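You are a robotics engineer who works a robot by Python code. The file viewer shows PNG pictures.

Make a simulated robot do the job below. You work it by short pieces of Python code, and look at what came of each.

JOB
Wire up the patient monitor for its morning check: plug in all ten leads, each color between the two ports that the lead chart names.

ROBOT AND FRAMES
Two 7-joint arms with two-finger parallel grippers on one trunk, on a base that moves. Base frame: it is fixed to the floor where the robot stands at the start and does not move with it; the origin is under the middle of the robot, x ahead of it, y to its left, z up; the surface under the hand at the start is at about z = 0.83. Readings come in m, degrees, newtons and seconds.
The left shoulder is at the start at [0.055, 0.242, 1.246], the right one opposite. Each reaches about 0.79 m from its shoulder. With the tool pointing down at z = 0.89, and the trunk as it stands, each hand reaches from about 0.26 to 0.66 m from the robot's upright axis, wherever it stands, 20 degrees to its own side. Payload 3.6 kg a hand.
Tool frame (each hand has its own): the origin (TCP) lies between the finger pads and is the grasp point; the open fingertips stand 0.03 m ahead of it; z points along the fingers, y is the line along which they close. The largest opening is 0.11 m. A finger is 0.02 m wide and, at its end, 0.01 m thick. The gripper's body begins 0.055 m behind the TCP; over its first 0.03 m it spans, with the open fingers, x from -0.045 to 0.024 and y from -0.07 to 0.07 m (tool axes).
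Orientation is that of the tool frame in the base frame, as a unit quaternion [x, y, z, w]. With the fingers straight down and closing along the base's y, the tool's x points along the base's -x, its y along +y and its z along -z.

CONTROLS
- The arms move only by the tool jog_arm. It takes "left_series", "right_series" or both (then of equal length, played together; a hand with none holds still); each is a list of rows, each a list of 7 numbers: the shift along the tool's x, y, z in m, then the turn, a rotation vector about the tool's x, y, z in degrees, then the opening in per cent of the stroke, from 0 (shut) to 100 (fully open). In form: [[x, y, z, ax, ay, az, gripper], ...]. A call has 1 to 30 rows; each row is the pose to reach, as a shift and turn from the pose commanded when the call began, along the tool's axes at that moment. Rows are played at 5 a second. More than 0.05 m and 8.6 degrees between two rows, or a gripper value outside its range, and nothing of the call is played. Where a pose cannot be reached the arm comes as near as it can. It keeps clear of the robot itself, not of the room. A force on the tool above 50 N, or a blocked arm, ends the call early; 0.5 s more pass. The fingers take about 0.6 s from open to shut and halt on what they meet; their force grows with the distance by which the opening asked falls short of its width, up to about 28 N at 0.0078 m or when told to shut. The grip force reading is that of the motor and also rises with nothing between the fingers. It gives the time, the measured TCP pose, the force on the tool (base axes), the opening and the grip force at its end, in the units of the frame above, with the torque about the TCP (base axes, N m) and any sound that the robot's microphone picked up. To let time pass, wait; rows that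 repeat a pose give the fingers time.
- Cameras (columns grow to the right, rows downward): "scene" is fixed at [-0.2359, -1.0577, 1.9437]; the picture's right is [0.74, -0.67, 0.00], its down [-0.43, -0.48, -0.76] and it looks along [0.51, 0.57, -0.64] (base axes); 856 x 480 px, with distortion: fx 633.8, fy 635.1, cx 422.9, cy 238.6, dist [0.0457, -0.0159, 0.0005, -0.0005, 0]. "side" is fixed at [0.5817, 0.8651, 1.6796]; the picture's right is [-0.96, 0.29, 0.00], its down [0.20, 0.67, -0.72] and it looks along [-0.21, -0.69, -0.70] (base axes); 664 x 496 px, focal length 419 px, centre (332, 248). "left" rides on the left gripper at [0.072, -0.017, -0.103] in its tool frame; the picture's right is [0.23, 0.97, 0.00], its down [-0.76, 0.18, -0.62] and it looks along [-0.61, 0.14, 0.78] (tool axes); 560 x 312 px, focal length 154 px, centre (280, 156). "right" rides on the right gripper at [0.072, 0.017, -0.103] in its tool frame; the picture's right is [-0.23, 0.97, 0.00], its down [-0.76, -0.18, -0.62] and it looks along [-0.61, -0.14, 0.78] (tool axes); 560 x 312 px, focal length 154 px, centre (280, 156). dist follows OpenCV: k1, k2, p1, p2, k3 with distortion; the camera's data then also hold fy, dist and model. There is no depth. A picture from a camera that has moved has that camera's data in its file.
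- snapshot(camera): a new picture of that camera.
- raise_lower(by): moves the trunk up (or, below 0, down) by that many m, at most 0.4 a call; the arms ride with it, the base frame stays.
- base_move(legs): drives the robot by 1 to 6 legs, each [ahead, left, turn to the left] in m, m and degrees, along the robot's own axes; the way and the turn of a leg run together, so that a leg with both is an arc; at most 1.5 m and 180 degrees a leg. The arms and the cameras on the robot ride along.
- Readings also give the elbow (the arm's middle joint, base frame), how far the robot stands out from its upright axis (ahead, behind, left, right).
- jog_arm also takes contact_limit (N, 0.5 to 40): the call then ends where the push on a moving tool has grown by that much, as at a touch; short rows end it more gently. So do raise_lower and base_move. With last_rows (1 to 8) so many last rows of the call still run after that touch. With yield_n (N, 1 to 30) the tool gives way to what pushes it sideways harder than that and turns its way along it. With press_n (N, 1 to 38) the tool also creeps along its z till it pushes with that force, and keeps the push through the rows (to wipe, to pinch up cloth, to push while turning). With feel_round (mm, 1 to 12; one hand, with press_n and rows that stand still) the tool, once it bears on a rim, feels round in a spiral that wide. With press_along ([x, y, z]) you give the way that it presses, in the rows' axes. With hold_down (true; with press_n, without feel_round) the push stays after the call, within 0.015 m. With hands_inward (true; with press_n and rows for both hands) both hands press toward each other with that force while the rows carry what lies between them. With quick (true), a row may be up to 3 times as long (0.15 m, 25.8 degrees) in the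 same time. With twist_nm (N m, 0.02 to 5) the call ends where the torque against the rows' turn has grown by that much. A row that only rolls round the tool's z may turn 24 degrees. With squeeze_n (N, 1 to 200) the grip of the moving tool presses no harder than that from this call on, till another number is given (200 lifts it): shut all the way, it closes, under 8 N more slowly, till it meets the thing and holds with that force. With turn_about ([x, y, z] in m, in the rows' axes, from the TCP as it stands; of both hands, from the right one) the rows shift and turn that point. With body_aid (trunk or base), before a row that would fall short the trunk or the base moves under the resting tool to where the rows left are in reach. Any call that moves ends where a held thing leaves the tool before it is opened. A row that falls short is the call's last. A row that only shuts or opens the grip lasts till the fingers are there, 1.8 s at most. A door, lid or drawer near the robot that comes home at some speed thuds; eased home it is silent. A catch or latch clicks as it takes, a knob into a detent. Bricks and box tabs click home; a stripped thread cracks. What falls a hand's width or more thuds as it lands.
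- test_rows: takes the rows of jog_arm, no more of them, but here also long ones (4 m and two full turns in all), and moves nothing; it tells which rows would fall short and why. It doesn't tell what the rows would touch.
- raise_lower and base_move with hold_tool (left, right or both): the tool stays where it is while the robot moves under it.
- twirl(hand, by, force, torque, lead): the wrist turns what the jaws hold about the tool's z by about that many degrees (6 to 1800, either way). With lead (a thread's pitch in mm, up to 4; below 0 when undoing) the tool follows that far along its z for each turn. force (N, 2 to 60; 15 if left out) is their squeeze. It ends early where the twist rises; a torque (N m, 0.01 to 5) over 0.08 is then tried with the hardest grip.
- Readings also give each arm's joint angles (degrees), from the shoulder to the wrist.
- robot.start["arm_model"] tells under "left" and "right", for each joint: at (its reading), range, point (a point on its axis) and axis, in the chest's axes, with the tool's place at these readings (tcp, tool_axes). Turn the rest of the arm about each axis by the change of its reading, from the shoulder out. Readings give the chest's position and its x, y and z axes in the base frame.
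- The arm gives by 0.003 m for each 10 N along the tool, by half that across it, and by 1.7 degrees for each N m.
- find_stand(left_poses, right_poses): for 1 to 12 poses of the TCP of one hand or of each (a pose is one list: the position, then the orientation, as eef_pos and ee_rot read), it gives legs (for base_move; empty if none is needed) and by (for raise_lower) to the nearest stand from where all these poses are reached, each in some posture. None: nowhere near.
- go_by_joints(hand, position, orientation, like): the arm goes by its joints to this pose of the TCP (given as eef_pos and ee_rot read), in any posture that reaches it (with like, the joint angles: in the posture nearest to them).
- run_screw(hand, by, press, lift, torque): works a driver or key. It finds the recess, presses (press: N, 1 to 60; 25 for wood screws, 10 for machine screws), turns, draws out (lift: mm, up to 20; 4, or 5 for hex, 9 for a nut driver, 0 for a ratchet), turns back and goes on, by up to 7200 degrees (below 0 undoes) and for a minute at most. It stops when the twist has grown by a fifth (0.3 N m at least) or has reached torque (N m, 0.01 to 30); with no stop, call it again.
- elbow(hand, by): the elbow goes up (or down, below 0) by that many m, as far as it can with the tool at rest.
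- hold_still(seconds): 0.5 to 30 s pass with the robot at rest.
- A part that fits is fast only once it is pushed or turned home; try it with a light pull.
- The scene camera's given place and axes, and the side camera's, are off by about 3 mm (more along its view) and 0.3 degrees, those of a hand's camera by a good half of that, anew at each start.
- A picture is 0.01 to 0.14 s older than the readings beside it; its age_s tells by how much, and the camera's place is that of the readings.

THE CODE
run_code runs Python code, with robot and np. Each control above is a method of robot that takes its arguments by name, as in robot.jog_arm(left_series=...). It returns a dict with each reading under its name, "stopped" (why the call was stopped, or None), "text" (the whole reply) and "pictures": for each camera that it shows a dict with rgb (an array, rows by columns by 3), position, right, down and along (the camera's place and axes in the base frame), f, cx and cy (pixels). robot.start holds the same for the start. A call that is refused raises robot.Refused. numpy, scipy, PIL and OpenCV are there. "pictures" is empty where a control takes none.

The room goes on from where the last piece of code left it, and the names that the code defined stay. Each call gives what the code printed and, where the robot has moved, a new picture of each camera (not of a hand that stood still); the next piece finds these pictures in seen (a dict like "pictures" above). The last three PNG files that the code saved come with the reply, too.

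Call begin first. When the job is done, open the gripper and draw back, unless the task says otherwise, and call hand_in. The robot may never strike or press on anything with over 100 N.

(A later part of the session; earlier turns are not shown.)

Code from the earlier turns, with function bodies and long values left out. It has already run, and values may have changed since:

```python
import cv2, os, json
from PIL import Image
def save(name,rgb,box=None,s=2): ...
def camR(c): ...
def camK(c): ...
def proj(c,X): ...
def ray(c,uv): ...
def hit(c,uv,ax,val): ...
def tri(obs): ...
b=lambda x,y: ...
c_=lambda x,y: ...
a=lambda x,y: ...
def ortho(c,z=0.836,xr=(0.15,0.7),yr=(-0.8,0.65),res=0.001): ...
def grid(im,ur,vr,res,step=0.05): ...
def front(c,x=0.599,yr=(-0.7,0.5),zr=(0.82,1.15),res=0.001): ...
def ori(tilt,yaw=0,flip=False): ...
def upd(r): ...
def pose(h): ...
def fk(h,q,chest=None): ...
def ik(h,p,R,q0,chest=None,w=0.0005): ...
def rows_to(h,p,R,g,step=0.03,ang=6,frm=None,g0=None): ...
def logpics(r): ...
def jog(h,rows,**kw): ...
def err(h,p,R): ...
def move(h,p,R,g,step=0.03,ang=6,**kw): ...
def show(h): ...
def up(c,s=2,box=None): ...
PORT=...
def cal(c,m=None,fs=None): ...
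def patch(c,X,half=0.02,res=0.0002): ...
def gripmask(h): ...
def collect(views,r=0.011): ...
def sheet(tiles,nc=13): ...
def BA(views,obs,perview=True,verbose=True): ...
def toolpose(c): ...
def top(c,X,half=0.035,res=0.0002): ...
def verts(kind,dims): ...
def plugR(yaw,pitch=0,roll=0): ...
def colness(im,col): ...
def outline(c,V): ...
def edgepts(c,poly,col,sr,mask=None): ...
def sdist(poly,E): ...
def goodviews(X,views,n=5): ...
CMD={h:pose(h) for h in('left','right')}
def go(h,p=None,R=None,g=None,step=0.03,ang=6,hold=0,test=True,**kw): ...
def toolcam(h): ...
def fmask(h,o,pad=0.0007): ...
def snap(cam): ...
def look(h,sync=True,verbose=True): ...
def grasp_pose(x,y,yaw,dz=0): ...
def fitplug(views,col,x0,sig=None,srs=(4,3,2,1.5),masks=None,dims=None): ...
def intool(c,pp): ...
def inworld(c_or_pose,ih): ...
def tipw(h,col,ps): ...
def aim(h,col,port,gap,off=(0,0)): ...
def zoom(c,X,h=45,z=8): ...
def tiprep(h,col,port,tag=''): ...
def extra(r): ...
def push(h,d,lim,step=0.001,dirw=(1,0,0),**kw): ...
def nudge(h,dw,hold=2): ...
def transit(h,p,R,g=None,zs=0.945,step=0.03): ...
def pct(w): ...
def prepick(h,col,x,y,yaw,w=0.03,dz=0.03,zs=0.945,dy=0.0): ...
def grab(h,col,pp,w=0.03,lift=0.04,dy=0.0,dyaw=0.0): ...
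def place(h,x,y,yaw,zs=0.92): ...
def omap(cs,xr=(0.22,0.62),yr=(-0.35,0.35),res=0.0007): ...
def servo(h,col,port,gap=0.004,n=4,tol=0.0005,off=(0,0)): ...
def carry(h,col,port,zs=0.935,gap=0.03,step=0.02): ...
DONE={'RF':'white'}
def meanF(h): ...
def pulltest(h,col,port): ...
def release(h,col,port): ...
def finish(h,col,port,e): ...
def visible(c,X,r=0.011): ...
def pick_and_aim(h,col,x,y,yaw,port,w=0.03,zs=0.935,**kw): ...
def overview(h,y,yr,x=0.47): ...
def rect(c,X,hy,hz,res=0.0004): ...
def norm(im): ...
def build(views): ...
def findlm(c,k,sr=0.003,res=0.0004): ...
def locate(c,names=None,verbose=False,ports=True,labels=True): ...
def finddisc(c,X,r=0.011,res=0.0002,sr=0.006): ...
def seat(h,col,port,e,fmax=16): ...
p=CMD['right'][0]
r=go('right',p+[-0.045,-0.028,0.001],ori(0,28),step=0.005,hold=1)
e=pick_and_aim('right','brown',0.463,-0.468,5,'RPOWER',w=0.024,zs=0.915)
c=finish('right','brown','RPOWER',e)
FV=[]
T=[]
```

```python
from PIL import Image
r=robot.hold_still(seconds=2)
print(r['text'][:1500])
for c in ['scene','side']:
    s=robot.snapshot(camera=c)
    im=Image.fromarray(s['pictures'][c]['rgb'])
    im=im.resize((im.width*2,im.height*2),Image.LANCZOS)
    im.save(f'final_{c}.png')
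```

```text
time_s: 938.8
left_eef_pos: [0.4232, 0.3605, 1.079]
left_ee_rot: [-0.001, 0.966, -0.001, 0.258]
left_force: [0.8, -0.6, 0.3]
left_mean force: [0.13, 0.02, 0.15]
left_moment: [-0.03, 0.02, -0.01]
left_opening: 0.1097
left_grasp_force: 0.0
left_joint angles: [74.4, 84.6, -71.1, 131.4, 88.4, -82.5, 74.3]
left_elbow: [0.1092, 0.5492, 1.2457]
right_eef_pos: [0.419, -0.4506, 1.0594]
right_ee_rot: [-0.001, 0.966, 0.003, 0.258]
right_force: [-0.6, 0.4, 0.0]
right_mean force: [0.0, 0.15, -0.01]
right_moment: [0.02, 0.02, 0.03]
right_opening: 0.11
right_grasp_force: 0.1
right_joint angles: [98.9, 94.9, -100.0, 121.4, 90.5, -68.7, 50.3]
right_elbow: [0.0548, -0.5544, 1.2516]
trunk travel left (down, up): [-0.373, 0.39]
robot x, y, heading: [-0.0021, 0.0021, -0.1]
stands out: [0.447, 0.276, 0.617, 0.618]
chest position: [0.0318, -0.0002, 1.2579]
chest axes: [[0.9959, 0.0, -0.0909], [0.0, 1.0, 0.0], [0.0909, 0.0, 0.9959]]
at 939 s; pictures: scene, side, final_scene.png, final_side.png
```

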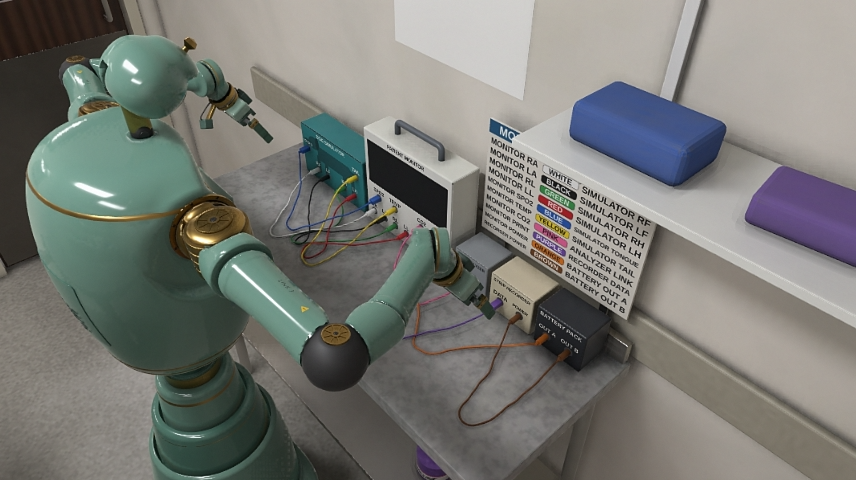

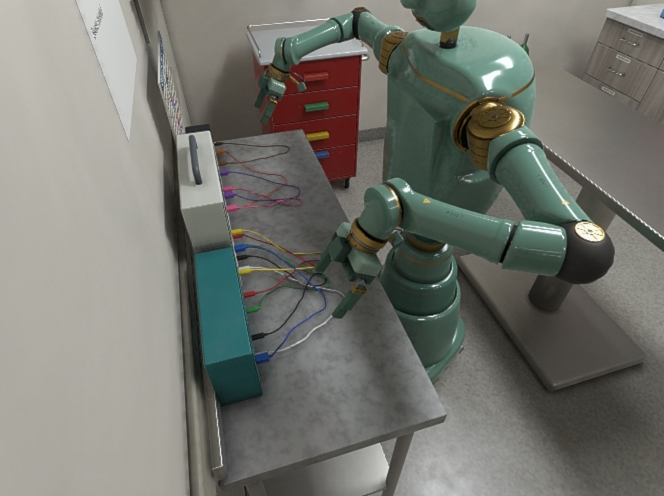

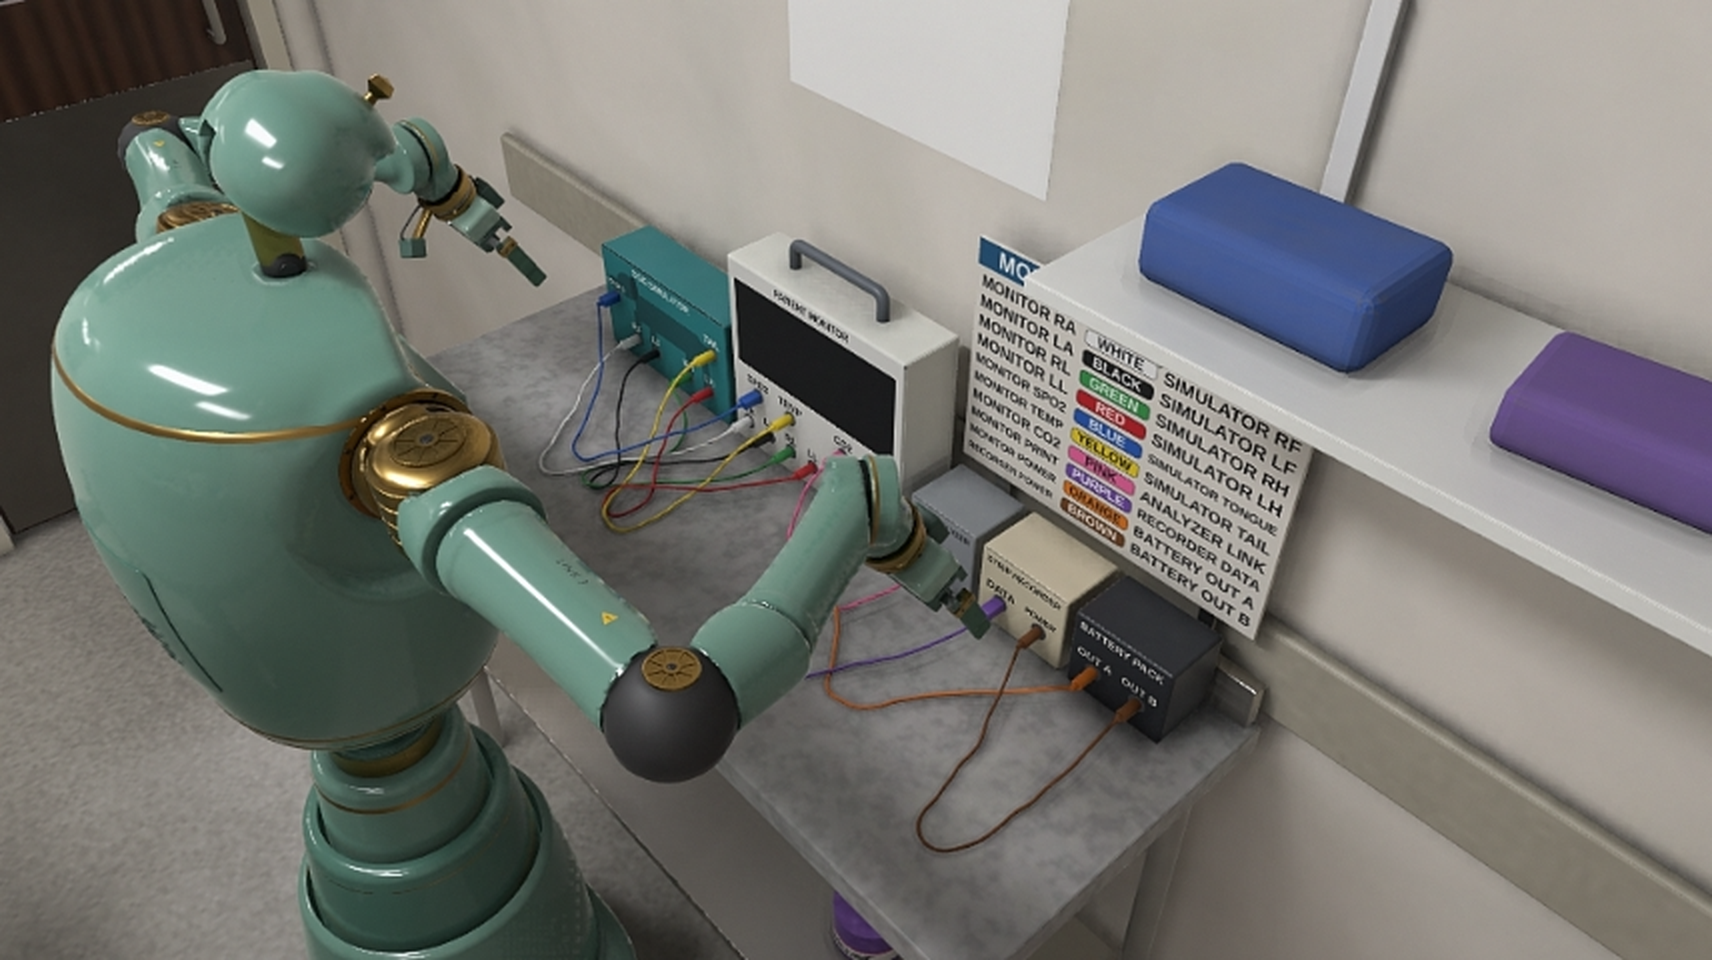

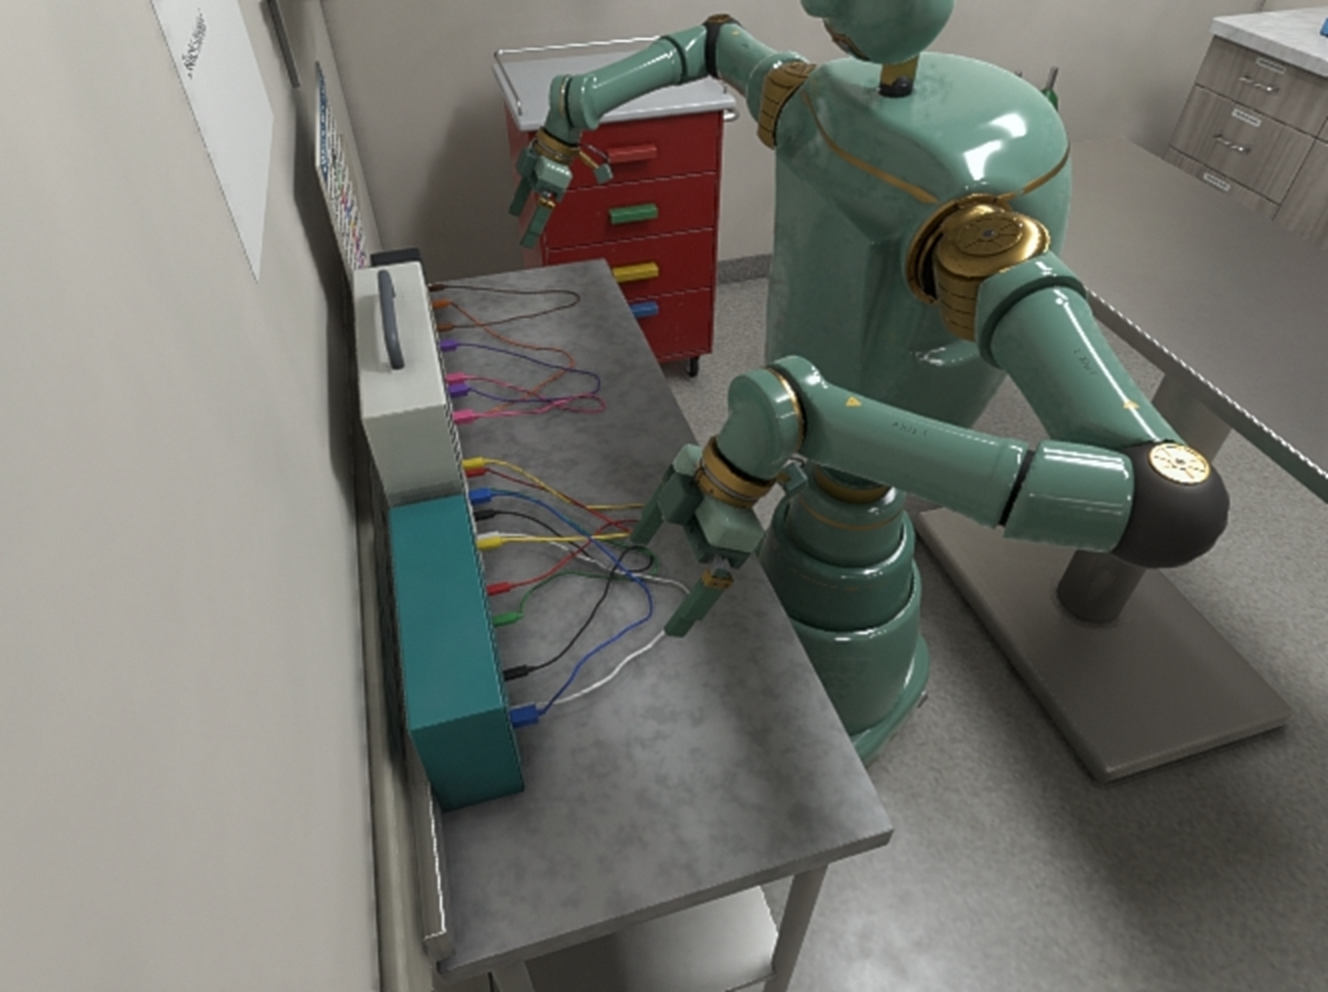

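Request:
hand_in()

```text
Handed in.
```

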